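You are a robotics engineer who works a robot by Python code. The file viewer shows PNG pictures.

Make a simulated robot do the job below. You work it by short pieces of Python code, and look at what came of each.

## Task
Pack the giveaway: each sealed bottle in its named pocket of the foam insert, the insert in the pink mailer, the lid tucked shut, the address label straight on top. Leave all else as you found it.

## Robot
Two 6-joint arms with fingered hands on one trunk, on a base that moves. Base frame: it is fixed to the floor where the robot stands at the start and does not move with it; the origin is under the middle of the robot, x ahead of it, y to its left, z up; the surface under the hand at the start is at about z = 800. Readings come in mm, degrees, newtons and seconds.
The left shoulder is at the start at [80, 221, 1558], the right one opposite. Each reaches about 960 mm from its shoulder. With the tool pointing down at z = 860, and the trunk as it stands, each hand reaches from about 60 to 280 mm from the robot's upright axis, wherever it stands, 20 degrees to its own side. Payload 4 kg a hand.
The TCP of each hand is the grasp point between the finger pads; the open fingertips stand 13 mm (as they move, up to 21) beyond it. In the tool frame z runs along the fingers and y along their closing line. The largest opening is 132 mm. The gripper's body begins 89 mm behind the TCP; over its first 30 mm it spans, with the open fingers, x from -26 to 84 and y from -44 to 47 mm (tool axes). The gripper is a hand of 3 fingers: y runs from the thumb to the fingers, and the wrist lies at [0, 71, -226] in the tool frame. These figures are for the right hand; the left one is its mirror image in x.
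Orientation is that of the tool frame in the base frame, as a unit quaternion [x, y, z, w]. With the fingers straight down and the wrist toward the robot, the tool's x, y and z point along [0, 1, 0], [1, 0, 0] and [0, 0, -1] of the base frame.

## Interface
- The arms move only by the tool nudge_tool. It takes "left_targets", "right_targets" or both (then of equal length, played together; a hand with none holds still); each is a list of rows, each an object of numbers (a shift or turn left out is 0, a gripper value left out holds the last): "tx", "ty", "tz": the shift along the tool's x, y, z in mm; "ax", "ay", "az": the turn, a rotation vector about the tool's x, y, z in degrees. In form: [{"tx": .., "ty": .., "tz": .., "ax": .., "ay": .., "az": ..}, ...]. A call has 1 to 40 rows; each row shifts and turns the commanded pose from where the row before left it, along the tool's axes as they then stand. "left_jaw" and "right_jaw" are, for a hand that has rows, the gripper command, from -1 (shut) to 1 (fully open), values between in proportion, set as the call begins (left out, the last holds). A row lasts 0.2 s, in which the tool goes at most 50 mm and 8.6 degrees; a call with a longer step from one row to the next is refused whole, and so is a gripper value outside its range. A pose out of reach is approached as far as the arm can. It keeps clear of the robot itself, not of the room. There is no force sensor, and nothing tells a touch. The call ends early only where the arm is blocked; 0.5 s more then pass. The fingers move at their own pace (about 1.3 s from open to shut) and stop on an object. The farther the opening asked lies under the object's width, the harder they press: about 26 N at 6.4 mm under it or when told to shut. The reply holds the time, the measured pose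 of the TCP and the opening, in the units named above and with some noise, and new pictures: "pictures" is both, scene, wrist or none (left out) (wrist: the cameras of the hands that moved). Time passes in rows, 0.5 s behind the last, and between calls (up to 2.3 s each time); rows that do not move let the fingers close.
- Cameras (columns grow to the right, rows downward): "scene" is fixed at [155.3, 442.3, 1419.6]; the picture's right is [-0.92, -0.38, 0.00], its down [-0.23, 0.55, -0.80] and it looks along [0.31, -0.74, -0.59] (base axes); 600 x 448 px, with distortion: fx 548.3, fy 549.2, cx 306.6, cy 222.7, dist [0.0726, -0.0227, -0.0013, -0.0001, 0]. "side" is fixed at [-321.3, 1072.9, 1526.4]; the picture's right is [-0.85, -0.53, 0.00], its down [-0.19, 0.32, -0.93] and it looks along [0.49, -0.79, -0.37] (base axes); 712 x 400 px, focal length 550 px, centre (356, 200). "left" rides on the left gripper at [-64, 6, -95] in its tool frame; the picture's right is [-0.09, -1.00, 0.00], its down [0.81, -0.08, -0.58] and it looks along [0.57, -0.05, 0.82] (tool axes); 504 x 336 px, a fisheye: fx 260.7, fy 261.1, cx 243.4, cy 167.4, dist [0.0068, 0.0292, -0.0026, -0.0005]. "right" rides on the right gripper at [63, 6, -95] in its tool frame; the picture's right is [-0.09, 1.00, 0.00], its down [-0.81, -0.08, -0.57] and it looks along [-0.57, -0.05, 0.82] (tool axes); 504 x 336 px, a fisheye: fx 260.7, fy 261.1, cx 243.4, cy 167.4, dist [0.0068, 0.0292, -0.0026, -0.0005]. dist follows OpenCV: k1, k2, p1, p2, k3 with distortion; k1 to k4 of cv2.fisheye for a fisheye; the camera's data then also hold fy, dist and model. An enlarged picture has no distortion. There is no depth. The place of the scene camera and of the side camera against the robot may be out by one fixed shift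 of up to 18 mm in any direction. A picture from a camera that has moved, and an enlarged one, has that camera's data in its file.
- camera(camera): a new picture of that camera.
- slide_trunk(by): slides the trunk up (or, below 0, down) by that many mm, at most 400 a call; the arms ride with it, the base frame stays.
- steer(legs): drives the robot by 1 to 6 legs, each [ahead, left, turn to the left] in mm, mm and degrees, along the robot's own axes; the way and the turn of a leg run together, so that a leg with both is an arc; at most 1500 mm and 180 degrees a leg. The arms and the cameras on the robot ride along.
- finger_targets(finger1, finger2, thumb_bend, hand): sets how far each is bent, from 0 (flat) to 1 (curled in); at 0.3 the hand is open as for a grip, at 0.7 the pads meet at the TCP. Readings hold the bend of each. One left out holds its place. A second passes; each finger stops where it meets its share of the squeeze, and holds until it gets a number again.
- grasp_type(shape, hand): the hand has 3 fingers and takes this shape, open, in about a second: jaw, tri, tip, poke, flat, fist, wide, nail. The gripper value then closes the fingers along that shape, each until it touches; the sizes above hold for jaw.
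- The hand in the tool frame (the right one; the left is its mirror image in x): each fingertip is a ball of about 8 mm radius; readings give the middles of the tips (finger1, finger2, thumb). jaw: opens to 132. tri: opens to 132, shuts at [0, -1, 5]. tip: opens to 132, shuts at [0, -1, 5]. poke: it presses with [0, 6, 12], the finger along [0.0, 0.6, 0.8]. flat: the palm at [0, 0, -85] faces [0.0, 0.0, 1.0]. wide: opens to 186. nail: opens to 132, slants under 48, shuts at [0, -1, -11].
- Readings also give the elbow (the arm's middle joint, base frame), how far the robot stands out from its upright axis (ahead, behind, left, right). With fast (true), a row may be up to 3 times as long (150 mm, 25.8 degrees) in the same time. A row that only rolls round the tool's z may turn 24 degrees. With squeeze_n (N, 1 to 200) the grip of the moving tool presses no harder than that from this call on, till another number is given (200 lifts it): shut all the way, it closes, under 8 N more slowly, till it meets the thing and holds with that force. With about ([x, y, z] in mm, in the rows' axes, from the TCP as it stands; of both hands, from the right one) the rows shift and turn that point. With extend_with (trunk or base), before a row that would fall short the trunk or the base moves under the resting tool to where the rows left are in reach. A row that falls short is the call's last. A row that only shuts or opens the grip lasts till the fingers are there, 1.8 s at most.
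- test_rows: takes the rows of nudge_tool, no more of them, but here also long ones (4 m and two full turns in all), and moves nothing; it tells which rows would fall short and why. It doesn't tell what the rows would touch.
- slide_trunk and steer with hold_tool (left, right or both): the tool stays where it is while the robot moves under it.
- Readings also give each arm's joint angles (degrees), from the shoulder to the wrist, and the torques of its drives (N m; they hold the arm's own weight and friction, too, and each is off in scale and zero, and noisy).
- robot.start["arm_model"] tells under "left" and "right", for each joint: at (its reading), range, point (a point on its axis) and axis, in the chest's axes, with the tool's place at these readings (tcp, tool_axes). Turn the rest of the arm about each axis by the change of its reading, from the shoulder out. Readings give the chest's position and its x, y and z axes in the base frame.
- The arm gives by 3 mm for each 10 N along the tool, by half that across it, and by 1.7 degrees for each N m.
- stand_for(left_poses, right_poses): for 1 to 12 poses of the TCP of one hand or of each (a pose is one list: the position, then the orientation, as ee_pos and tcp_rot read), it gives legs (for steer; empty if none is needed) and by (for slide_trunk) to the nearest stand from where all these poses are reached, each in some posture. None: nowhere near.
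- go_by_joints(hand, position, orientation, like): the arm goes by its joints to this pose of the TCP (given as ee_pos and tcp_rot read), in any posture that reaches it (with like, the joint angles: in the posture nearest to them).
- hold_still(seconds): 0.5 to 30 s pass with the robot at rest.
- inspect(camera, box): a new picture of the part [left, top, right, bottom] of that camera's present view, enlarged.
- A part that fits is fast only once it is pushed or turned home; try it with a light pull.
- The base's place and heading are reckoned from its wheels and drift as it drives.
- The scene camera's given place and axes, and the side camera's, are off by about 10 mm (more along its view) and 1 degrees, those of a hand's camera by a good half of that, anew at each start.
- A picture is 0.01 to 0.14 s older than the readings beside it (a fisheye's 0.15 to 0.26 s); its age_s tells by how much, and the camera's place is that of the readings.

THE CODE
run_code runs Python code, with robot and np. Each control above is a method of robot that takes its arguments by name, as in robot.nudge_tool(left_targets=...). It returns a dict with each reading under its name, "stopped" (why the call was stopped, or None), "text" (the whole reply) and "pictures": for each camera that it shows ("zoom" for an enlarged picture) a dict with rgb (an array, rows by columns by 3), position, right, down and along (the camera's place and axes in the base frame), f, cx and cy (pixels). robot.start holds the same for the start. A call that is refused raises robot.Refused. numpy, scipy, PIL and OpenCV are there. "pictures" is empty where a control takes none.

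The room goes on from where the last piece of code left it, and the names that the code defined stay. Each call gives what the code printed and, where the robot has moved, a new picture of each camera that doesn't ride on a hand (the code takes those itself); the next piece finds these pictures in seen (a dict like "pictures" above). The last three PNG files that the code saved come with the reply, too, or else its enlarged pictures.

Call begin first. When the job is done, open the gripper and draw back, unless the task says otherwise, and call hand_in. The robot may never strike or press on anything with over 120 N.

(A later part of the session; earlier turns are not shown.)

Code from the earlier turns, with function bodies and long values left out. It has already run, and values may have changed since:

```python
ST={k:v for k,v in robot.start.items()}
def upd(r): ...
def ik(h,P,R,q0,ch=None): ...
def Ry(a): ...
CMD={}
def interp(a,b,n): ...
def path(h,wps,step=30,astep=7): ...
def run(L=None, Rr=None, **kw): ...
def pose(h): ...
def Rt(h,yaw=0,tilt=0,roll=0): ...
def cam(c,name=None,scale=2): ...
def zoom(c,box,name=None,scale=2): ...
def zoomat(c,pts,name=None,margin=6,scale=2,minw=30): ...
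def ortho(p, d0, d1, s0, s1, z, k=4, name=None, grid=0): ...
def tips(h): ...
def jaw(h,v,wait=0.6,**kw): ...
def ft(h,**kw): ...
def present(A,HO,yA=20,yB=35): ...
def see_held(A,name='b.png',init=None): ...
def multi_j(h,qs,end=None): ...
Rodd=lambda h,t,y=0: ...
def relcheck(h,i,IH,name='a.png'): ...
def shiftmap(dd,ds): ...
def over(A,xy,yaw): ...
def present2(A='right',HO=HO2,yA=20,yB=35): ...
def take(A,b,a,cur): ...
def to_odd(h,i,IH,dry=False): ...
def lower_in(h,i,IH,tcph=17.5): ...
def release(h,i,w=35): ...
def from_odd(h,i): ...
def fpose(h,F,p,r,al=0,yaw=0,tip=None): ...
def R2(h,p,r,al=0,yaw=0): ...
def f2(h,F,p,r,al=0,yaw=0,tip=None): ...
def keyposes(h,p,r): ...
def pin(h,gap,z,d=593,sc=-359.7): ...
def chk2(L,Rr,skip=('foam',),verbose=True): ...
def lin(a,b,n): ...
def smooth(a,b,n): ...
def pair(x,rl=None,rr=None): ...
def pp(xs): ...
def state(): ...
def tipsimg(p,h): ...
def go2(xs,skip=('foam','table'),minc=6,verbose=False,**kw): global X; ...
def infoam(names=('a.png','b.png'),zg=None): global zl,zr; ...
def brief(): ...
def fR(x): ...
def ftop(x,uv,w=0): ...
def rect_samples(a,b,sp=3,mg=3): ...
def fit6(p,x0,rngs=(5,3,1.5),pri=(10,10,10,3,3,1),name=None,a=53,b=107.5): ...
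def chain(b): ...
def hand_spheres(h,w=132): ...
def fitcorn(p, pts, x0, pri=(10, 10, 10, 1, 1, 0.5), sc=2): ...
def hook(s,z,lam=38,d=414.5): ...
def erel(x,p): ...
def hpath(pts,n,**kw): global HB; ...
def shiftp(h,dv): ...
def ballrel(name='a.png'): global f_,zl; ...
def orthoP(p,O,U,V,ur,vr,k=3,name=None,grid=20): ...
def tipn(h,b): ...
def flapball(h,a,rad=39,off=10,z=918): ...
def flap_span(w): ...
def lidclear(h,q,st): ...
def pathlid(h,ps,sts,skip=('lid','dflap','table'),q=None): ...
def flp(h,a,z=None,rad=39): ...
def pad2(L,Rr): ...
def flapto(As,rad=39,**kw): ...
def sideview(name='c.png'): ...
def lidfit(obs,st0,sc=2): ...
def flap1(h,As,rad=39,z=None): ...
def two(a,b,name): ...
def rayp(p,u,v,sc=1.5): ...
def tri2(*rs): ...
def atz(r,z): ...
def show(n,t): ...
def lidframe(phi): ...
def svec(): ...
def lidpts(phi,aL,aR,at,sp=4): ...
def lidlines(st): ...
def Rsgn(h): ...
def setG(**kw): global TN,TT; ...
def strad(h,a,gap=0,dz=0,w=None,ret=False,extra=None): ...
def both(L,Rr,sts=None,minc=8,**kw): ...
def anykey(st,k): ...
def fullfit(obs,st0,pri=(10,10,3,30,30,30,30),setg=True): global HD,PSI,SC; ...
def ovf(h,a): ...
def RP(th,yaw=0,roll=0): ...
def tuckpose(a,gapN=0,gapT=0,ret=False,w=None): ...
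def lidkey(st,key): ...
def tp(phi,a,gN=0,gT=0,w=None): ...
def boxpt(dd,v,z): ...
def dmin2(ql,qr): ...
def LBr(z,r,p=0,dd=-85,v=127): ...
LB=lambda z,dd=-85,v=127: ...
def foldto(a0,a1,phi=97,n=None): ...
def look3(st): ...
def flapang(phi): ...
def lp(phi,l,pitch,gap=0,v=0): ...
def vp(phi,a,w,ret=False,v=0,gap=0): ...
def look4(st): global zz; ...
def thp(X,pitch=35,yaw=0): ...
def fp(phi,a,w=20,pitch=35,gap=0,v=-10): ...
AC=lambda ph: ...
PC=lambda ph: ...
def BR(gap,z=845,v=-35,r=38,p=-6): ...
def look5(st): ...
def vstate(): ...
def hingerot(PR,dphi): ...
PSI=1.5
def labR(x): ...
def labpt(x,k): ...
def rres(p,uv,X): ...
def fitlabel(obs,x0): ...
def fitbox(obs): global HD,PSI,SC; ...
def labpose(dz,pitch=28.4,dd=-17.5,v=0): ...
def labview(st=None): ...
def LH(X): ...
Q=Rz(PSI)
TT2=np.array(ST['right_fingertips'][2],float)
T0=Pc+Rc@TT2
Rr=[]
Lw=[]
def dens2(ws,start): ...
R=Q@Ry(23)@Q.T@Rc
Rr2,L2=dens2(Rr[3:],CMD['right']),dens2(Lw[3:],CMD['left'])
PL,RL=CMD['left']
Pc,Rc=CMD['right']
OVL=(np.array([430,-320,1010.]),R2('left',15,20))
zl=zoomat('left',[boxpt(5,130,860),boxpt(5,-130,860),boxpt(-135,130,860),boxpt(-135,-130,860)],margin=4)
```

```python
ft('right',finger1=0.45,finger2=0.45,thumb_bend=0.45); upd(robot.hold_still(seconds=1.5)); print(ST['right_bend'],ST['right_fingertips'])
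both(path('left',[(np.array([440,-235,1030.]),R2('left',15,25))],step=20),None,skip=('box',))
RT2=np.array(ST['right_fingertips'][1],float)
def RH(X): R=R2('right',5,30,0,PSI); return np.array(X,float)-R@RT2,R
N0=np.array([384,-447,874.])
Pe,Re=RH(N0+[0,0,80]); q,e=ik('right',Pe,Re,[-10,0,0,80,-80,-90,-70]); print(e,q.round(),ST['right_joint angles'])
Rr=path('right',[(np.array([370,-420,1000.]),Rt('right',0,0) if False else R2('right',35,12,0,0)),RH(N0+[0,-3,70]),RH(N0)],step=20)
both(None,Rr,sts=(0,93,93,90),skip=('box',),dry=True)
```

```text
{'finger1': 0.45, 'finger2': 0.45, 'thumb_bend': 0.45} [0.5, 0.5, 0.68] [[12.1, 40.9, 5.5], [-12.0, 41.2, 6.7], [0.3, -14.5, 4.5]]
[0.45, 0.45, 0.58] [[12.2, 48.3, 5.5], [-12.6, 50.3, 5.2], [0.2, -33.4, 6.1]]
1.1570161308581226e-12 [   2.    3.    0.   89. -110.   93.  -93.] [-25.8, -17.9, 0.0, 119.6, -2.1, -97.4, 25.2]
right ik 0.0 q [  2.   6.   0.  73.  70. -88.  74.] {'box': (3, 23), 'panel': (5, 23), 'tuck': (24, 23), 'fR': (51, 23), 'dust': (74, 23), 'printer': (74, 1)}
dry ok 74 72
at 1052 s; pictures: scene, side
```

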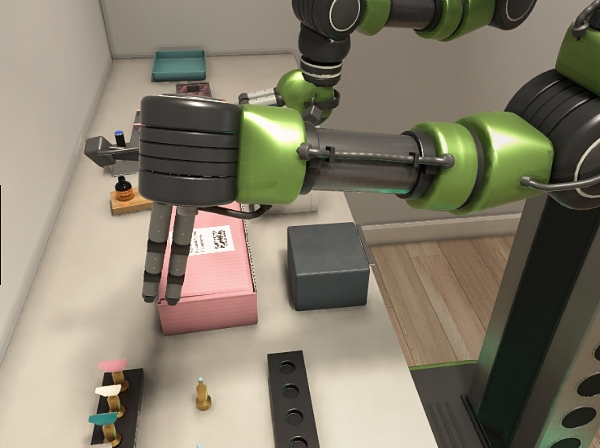

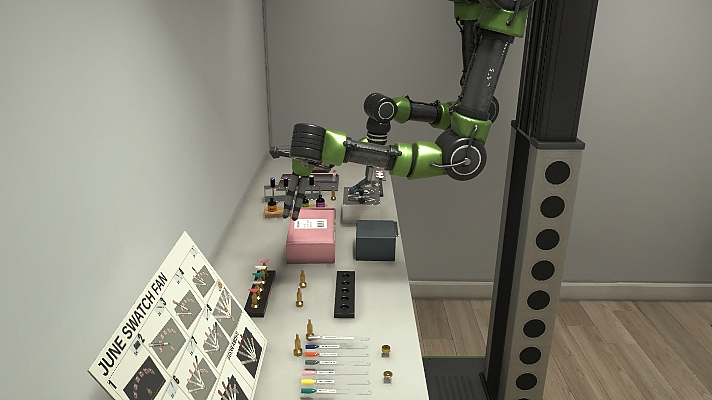

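```python
both(None,Rr,skip=('box',)); print(ST['right_bend'],tips('right'))
def ovl(name='a.png'):
    zl=zoomat('left',[boxpt(5,60,860),boxpt(5,-90,860),boxpt(-135,60,860),boxpt(-135,-90,860)],margin=3)
    ortho(zl,335,500,-490,-330,860.5,k=6,name=name); return zl
for dz in (-2,-3.5):
    run(None,path('right',[RH(N0+[0,0,dz])],step=1.5)); upd(robot.hold_still(seconds=0.5))
    print(dz,(pose('right')[0]-CMD['right'][0]).round(1),tips('right')[1].round(1),ST['right_joint torques'])
zl=ovl(); zs=zoomat('side',[[350,-400,860],[430,-400,860],[350,-460,900],[430,-460,900]],'c.png'); zr=zoomat('right',[N0+[-15,-15,-15],N0+[40,35,-15],N0+[0,0,15]],'b.png')
```

```text
[0.45, 0.45, 0.45] [[ 409.47 -447.    875.92]
 [ 384.91 -449.76  873.02]
 [ 390.15 -363.02  925.74]]
-2 [-0.  -2.  -1.1] [ 384.2 -449.1  870.9] [1.17, 10.67, 0.39, 7.18, 0.73, 0.01, -0.13]
-3.5 [-0.6 -1.3 -1.4] [ 383.6 -448.4  869.1] [0.88, 10.63, 0.49, 7.46, 0.7, 0.02, -0.16]
at 1060 s; pictures: scene, side, a.png, c.png, b.png
```

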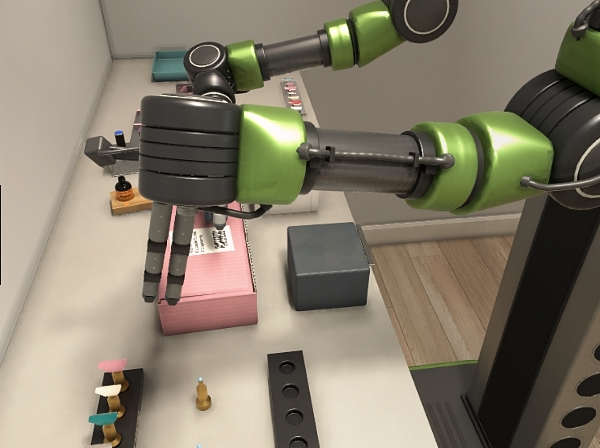

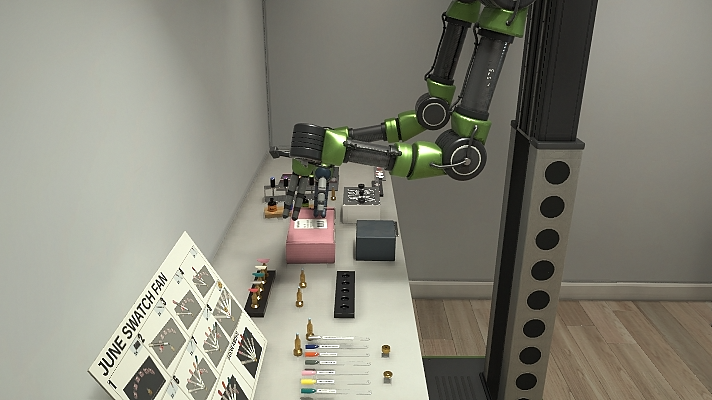

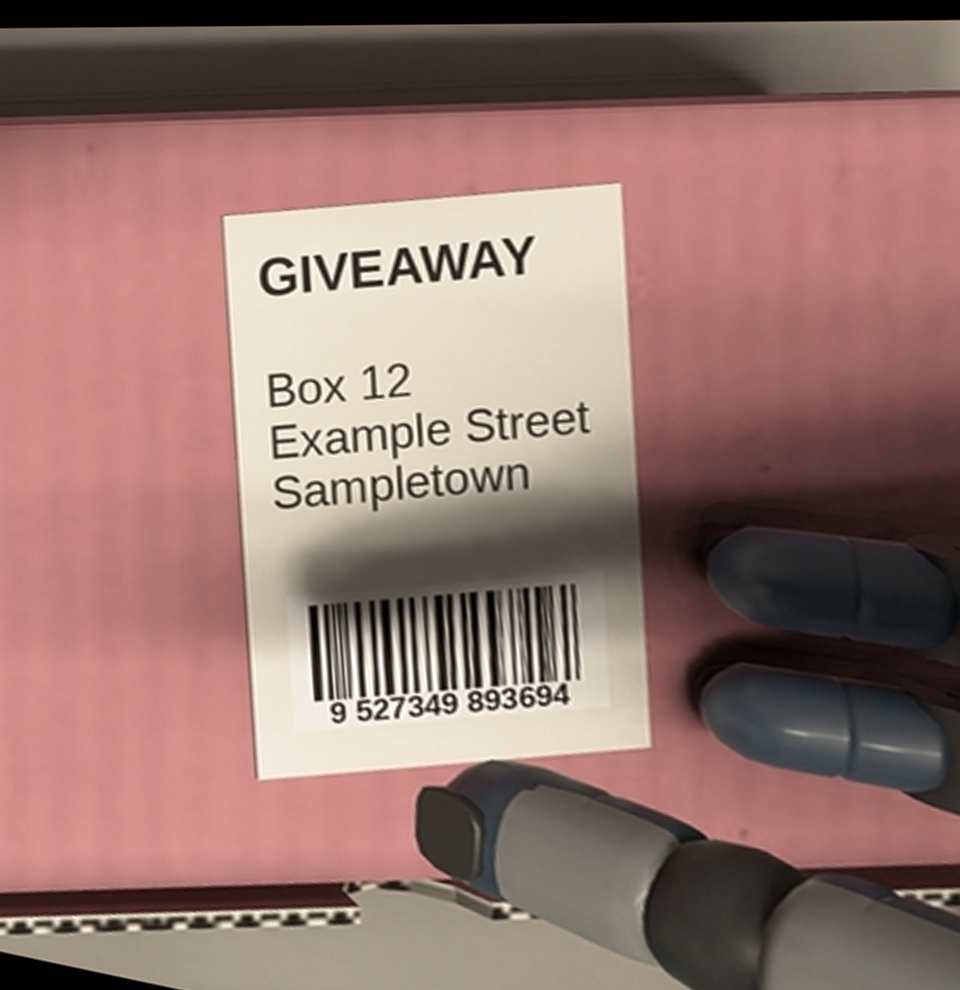

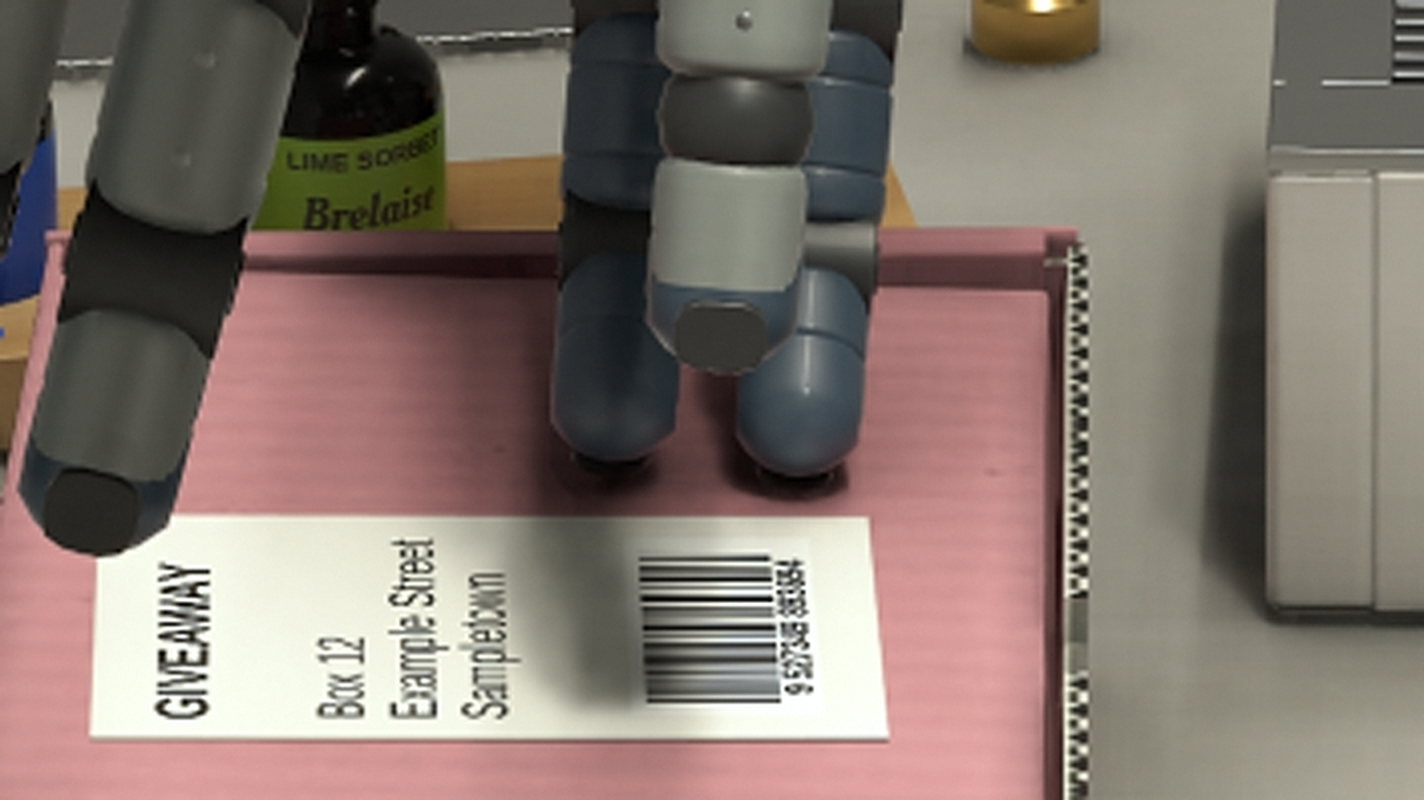

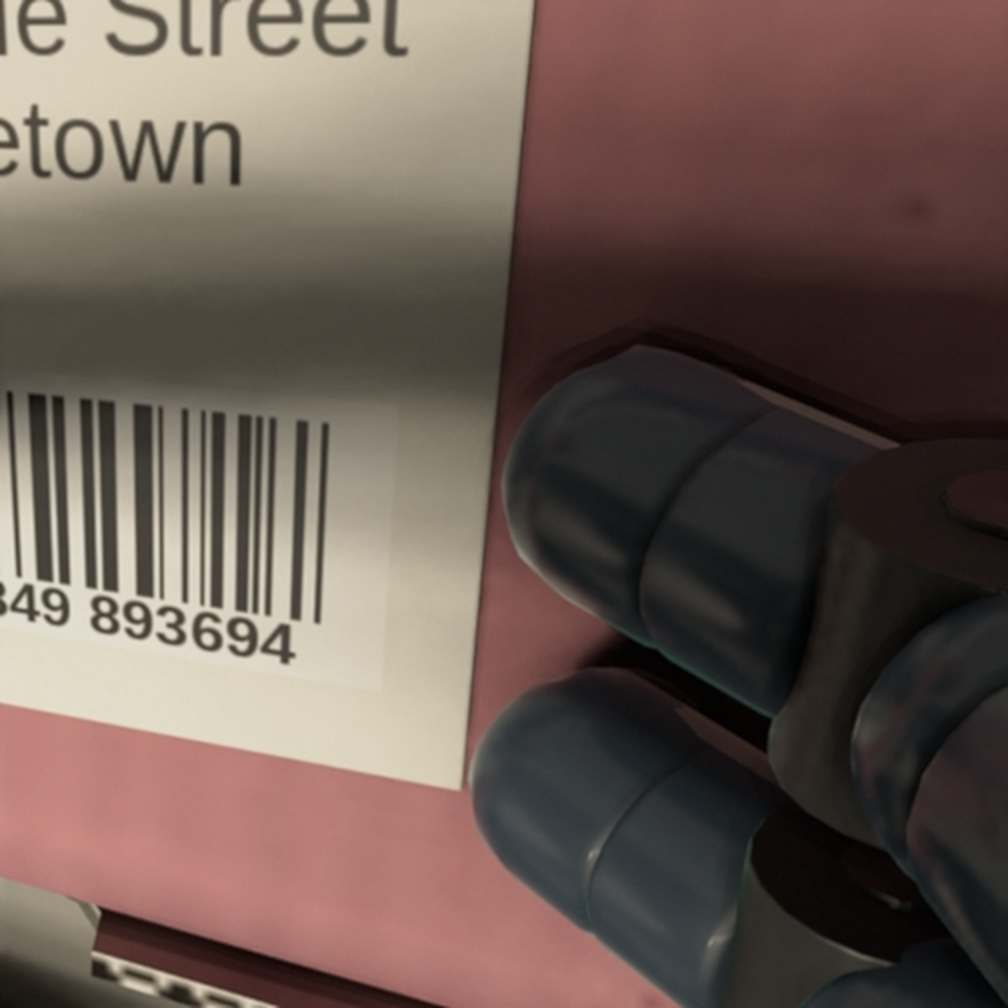

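```python
def rn(dv):
    run(None,path('right',[RH(N0+np.array(dv,float))],step=1.2)); upd(robot.hold_still(seconds=0.5))
    print(dv,(pose('right')[0]-CMD['right'][0]).round(1),tips('right')[1].round(1),ST['right_bend'],ST['right_joint torques'])
rn([0,0,-4.5]); rn([0,6,-4.5]); rn([0,11,-4.5])
zl=ovl(); zs=zoomat('side',[[350,-400,860],[430,-400,860],[350,-460,900],[430,-460,900]],'c.png')
```

```text
[0, 0, -4.5] [-1.3 -1.7 -0.5] [ 383.7 -447.7  870.3] [0.45, 0.45, 0.45] [0.55, 10.76, 0.26, 6.71, 0.78, 0.07, -0.22]
[0, 6, -4.5] [ 0.3 -0.7  0.6] [ 385.7 -440.2  870.3] [0.45, 0.45, 0.45] [0.81, 10.19, 0.35, 6.5, 0.67, 0.06, -0.25]
[0, 11, -4.5] [-1.5 -1.7 -0. ] [ 383.  -437.4  869.3] [0.45, 0.44, 0.45] [0.8, 9.87, 0.44, 7.08, 0.55, -0.03, -0.11]
at 1065 s; pictures: scene, side, a.png, c.png
```

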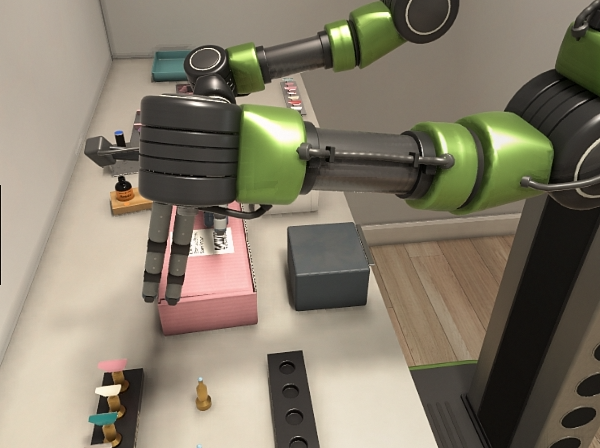

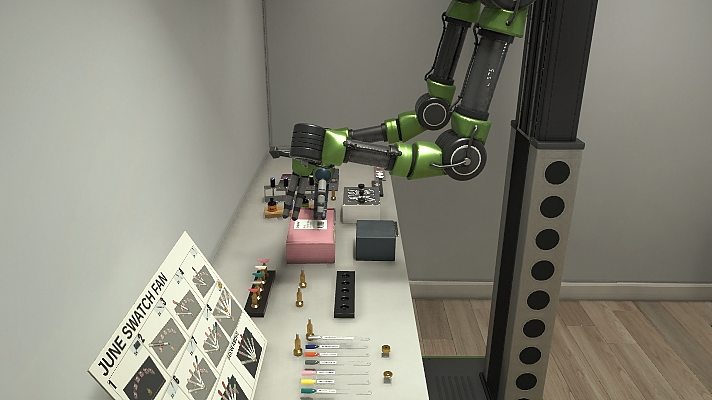

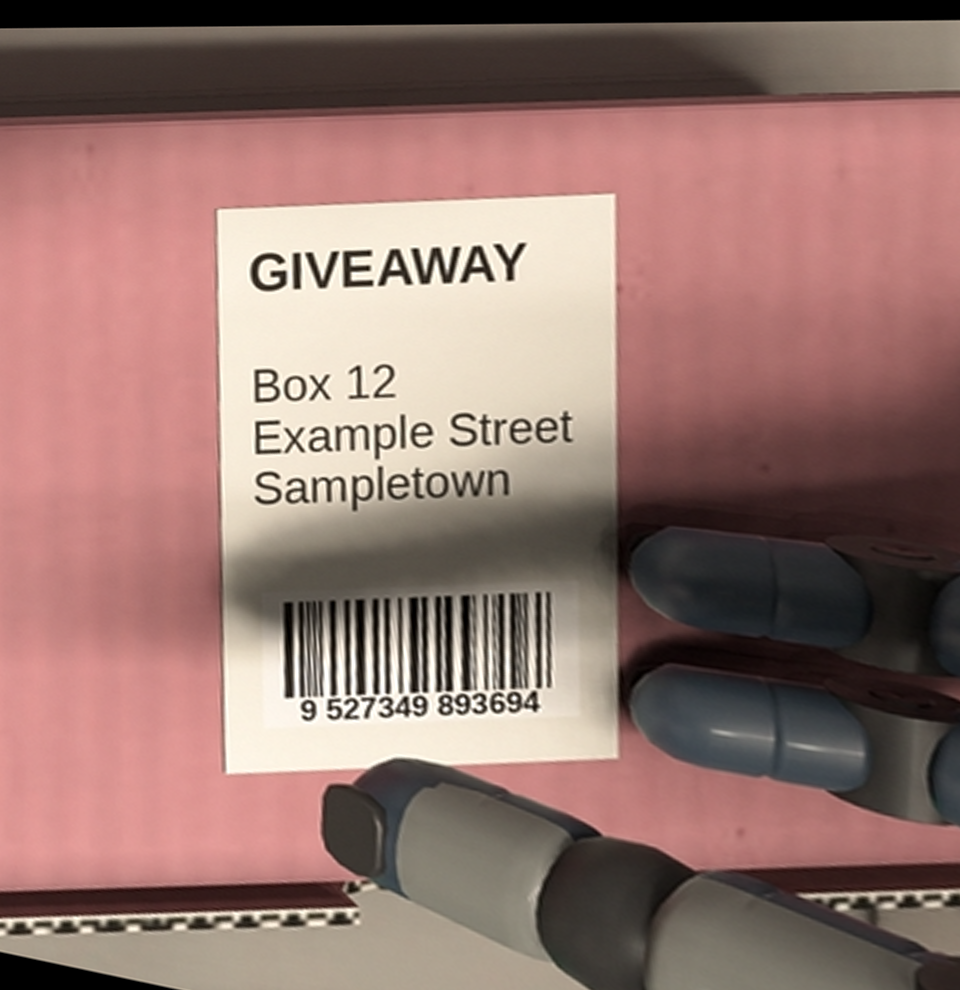

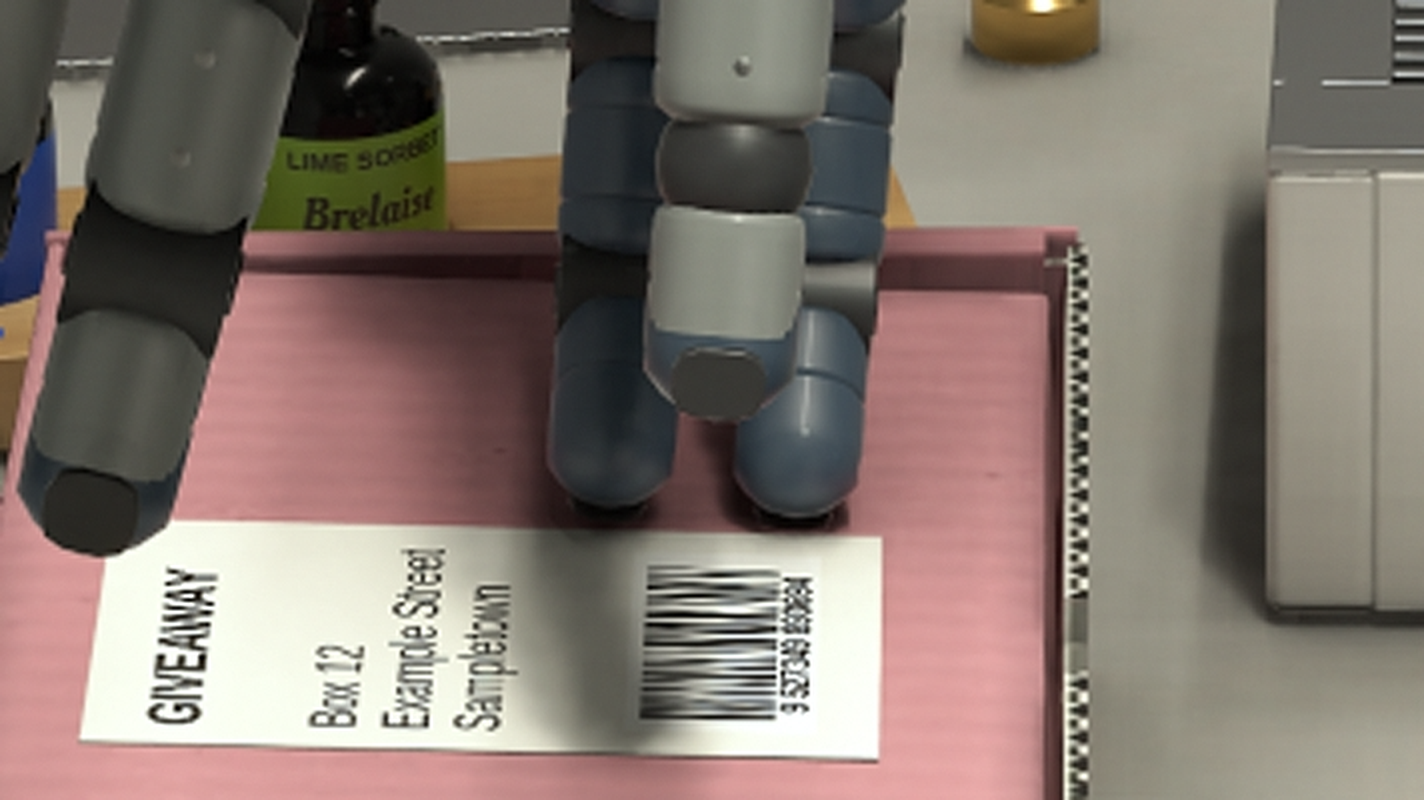

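```python
rn([0,12.2,-4.5]); rn([0,7,-3]); rn([0,2,12])
zl=ovl()
```

```text
[0, 12.2, -4.5] [-0.1 -2.1 -1.3] [ 384.9 -436.4  868.8] [0.45, 0.45, 0.45] [1.05, 10.47, 0.5, 7.27, 0.72, 0.0, -0.18]
[0, 7, -3] [-1.5 -0.6  1. ] [ 383.5 -440.1  872.6] [0.45, 0.45, 0.45] [0.86, 10.49, 0.4, 7.37, 0.78, 0.03, -0.11]
[0, 2, 12] [-1.  -1.7 -1.8] [ 384.  -446.2  884.8] [0.45, 0.45, 0.45] [0.78, 10.78, 0.39, 7.37, 0.74, 0.08, -0.2]
at 1072 s; pictures: scene, side, a.png
```

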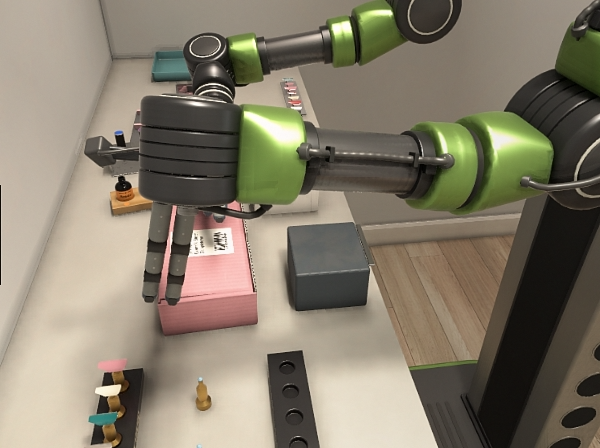

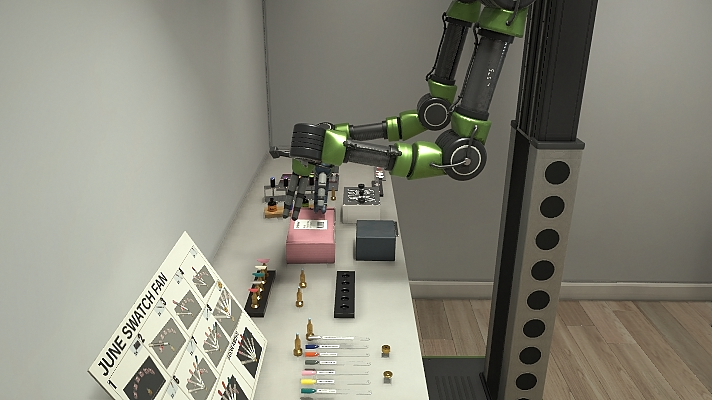

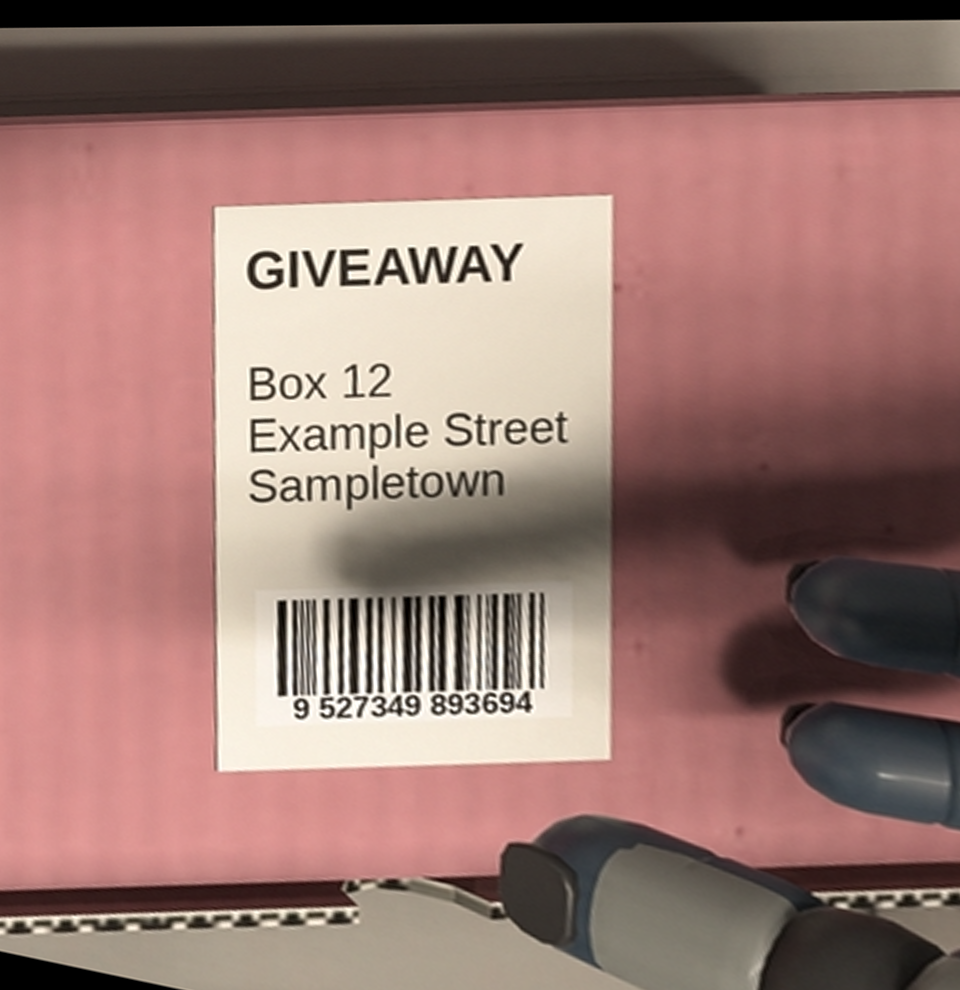

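```python
import inspect as _i
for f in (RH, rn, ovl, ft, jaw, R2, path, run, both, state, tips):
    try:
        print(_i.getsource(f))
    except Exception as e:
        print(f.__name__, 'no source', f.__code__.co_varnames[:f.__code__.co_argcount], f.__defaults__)
state()
ovl('ov_a')
```

```text
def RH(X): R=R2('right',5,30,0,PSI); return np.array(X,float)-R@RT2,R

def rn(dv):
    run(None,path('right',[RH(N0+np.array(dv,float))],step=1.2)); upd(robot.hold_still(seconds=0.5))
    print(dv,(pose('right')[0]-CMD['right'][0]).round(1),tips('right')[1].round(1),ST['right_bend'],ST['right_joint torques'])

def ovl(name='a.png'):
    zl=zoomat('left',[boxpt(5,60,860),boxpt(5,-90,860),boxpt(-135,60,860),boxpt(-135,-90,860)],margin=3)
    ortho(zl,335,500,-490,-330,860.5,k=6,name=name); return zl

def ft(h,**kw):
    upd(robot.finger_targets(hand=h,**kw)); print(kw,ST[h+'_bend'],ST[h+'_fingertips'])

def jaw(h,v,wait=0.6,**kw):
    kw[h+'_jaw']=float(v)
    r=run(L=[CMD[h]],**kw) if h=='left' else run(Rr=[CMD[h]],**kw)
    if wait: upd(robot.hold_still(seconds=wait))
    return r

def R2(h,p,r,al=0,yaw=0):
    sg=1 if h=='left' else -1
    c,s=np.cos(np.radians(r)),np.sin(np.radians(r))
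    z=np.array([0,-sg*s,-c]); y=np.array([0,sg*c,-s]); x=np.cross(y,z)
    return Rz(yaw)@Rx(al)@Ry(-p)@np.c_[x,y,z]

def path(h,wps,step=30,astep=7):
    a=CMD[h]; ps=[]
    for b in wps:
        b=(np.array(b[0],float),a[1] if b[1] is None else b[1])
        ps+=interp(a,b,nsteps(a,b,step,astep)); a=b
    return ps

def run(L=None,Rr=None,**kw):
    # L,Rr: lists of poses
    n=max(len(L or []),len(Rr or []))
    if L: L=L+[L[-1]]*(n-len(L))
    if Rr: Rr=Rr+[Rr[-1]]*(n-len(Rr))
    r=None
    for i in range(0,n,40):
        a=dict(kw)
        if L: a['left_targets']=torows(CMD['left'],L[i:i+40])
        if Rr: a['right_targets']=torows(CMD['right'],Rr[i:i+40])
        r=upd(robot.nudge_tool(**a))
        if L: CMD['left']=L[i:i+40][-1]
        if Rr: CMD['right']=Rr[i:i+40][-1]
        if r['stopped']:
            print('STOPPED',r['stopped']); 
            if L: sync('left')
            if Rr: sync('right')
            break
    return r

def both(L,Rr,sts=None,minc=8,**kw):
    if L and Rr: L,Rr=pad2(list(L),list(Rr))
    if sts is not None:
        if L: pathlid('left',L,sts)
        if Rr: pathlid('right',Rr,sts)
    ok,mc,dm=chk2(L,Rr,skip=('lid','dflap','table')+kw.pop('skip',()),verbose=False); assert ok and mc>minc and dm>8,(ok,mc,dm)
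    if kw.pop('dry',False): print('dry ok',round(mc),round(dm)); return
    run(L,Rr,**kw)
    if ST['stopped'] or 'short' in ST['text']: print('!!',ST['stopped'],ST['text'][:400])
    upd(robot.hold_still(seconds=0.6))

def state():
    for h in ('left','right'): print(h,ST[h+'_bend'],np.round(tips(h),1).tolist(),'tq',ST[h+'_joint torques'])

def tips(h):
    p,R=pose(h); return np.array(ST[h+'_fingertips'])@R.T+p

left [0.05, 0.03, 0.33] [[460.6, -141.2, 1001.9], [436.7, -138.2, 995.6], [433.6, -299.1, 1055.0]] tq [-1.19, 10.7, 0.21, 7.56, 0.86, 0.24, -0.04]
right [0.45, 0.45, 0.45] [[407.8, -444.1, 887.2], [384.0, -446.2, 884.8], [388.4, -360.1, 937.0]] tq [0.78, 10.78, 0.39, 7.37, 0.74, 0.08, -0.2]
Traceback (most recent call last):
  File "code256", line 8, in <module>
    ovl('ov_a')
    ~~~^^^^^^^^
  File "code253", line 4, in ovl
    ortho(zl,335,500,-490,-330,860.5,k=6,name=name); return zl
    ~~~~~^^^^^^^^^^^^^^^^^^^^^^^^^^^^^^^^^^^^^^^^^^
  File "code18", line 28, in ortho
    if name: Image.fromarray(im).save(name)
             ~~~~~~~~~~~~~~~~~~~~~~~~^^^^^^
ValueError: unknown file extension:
at 1072 s; pictures: 2094_zoom.png
```

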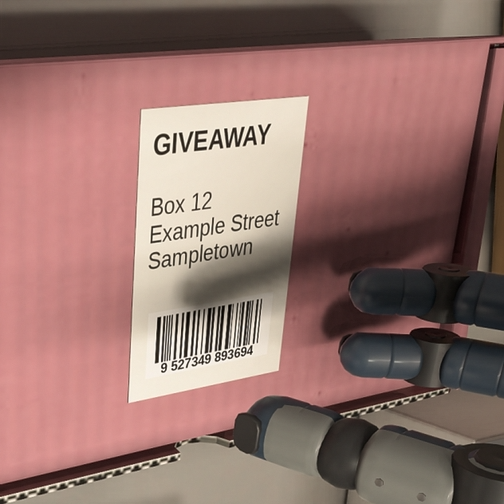

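```python
ovl('ov_a.png')
cam('scene','sc.png'); cam('side','sd.png')
print(pose('right'), RT2, N0)
```

```text
(array([ 391.71, -405.41,  914.8 ]), array([[ 1.  ,  0.07,  0.06],
       [ 0.04, -0.87,  0.5 ],
       [ 0.09, -0.49, -0.86]])) [-12.6  50.3   5.2] [ 384. -447.  874.]
at 1072 s; pictures: ov_a.png, sc.png, sd.png
```

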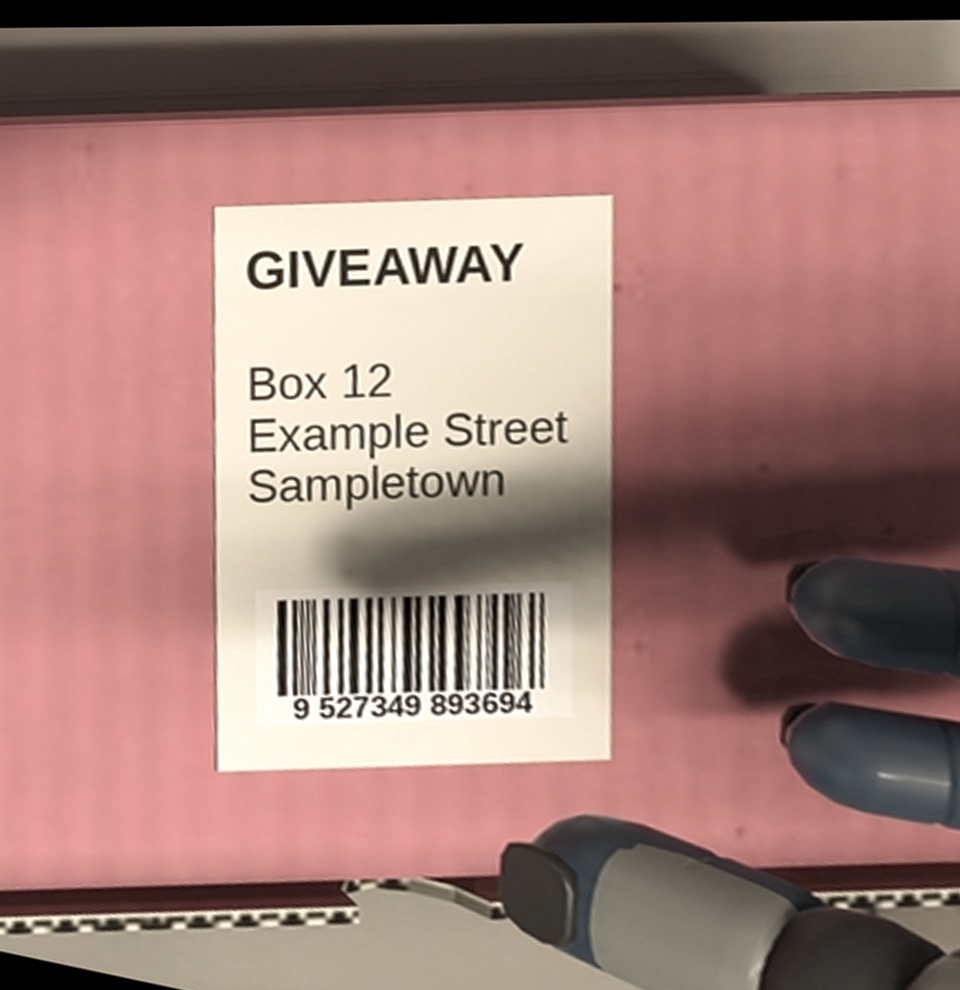

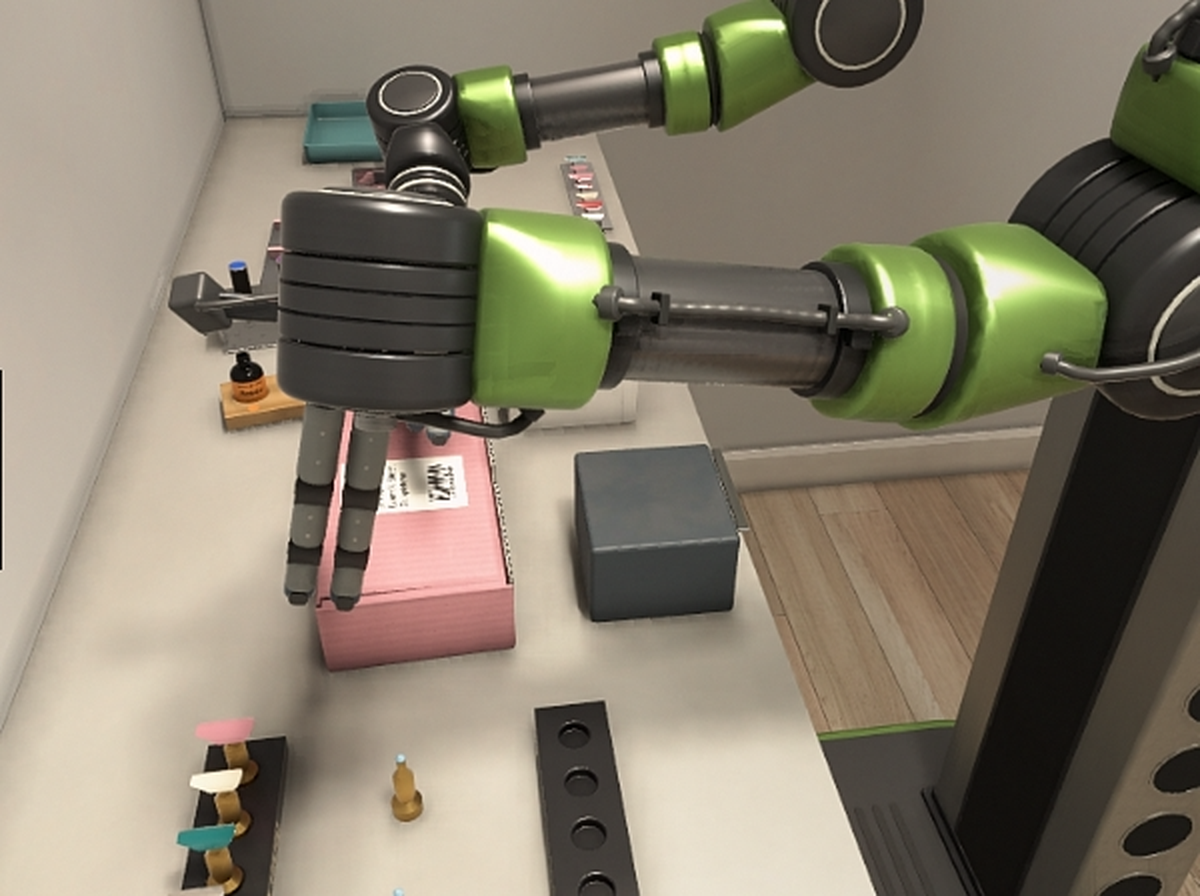

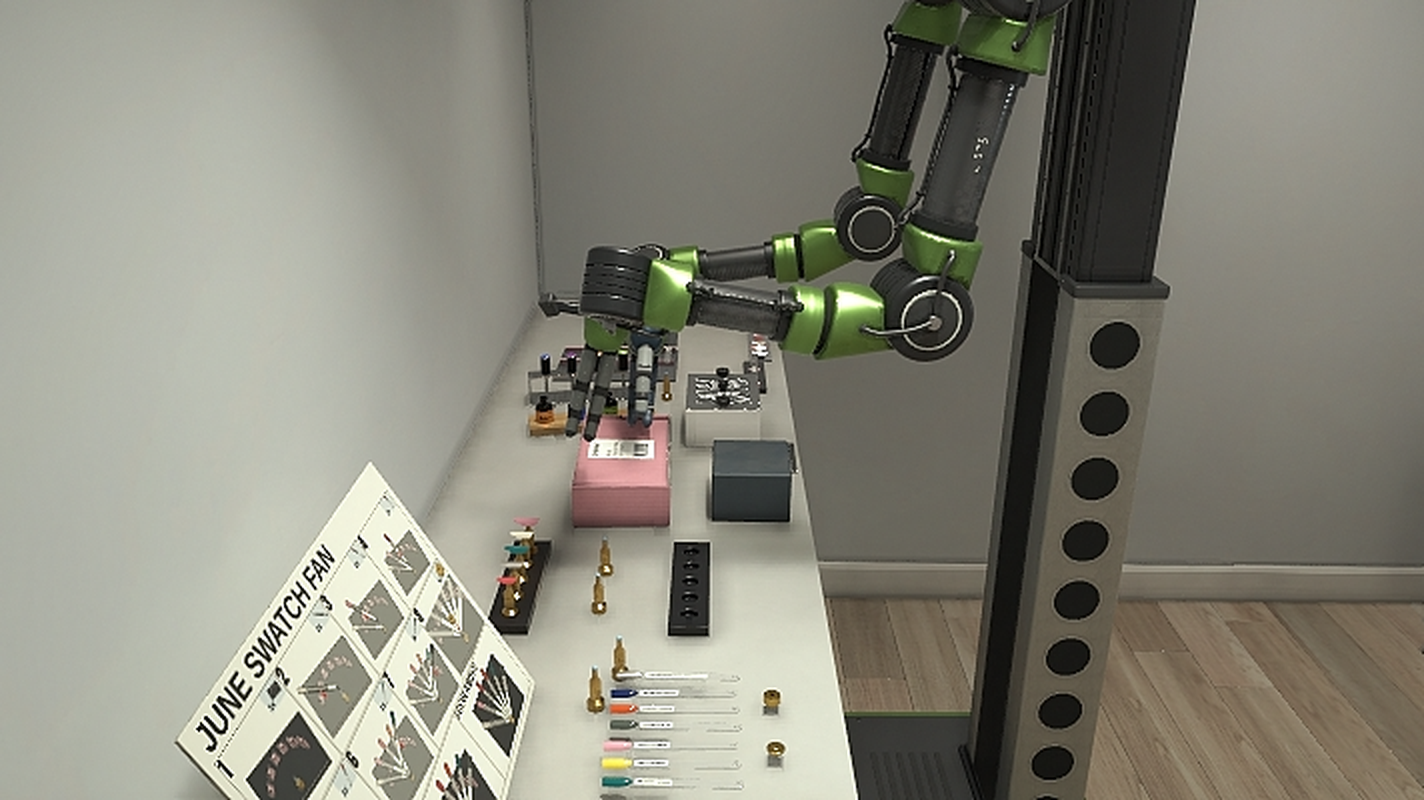

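```python
def RH2(X,p=2,r=12):
    R=R2('right',p,r,0,PSI); return np.array(X,float)-R@RT2,R
Lp=path('left',[(pose('left')[0]*0+CMD['left'][0]+np.array([0,25,0]),CMD['left'][1])],step=15)
Rp=path('right',[RH((384,-446,895)),RH2((408,-400,895))],step=10,astep=4)
both(Lp,Rp,skip=('box',),dry=True)
for X in [(408,-400,865),(436,-400,865),(380,-400,865),(436,-380,865),(436,-420,865)]:
    try:
        both(None,[RH2(X)],skip=('box',),dry=True)
    except AssertionError as e: print(X,e)
```

```text
dry ok 84 53
dry ok 108 48
dry ok 115 47
dry ok 80 57
dry ok 99 35
dry ok 133 62
at 1072 s; pictures: scene, side
```

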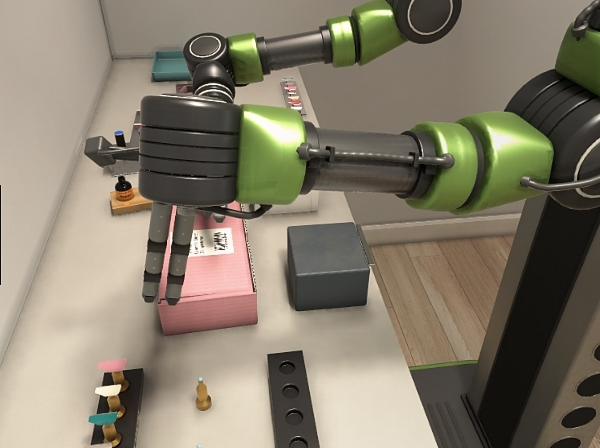

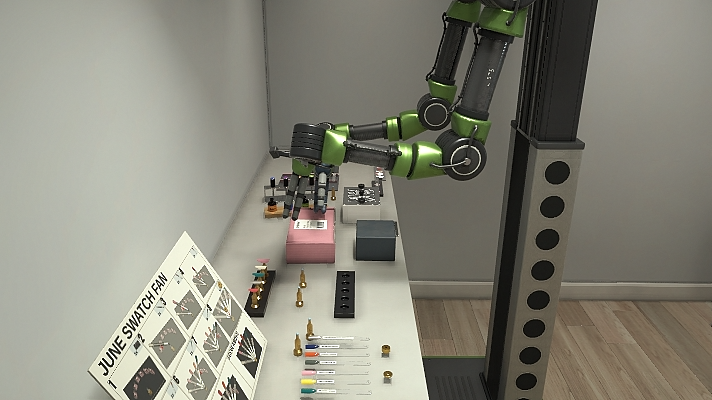

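```python
both(Lp,Rp,skip=('box',),squeeze_n=26)
both(None,path('right',[RH2((408,-400,877))],step=5),skip=('box',))
state(); print(pose('right')[0]-CMD['right'][0])
ovl('ov_a.png'); cam('right','r.png')
_=zoomat('scene',[(340,-330,850),(500,-330,850),(340,-470,910),(500,-470,910)],'z.png')
```

```text
left [0.05, 0.03, 0.33] [[460.6, -118.2, 1000.8], [436.7, -115.2, 994.5], [433.6, -276.1, 1053.9]] tq [-1.37, 10.69, -0.04, 7.49, 0.83, 0.26, -0.09]
right [0.45, 0.45, 0.45] [[432.9, -399.2, 876.6], [409.0, -401.4, 875.9], [416.8, -303.6, 899.0]] tq [0.74, 12.27, 0.37, 7.58, 0.54, 0.24, -0.13]
[ 0.03 -2.06 -1.37]
at 1077 s; pictures: scene, side, ov_a.png, r.png, z.png
```

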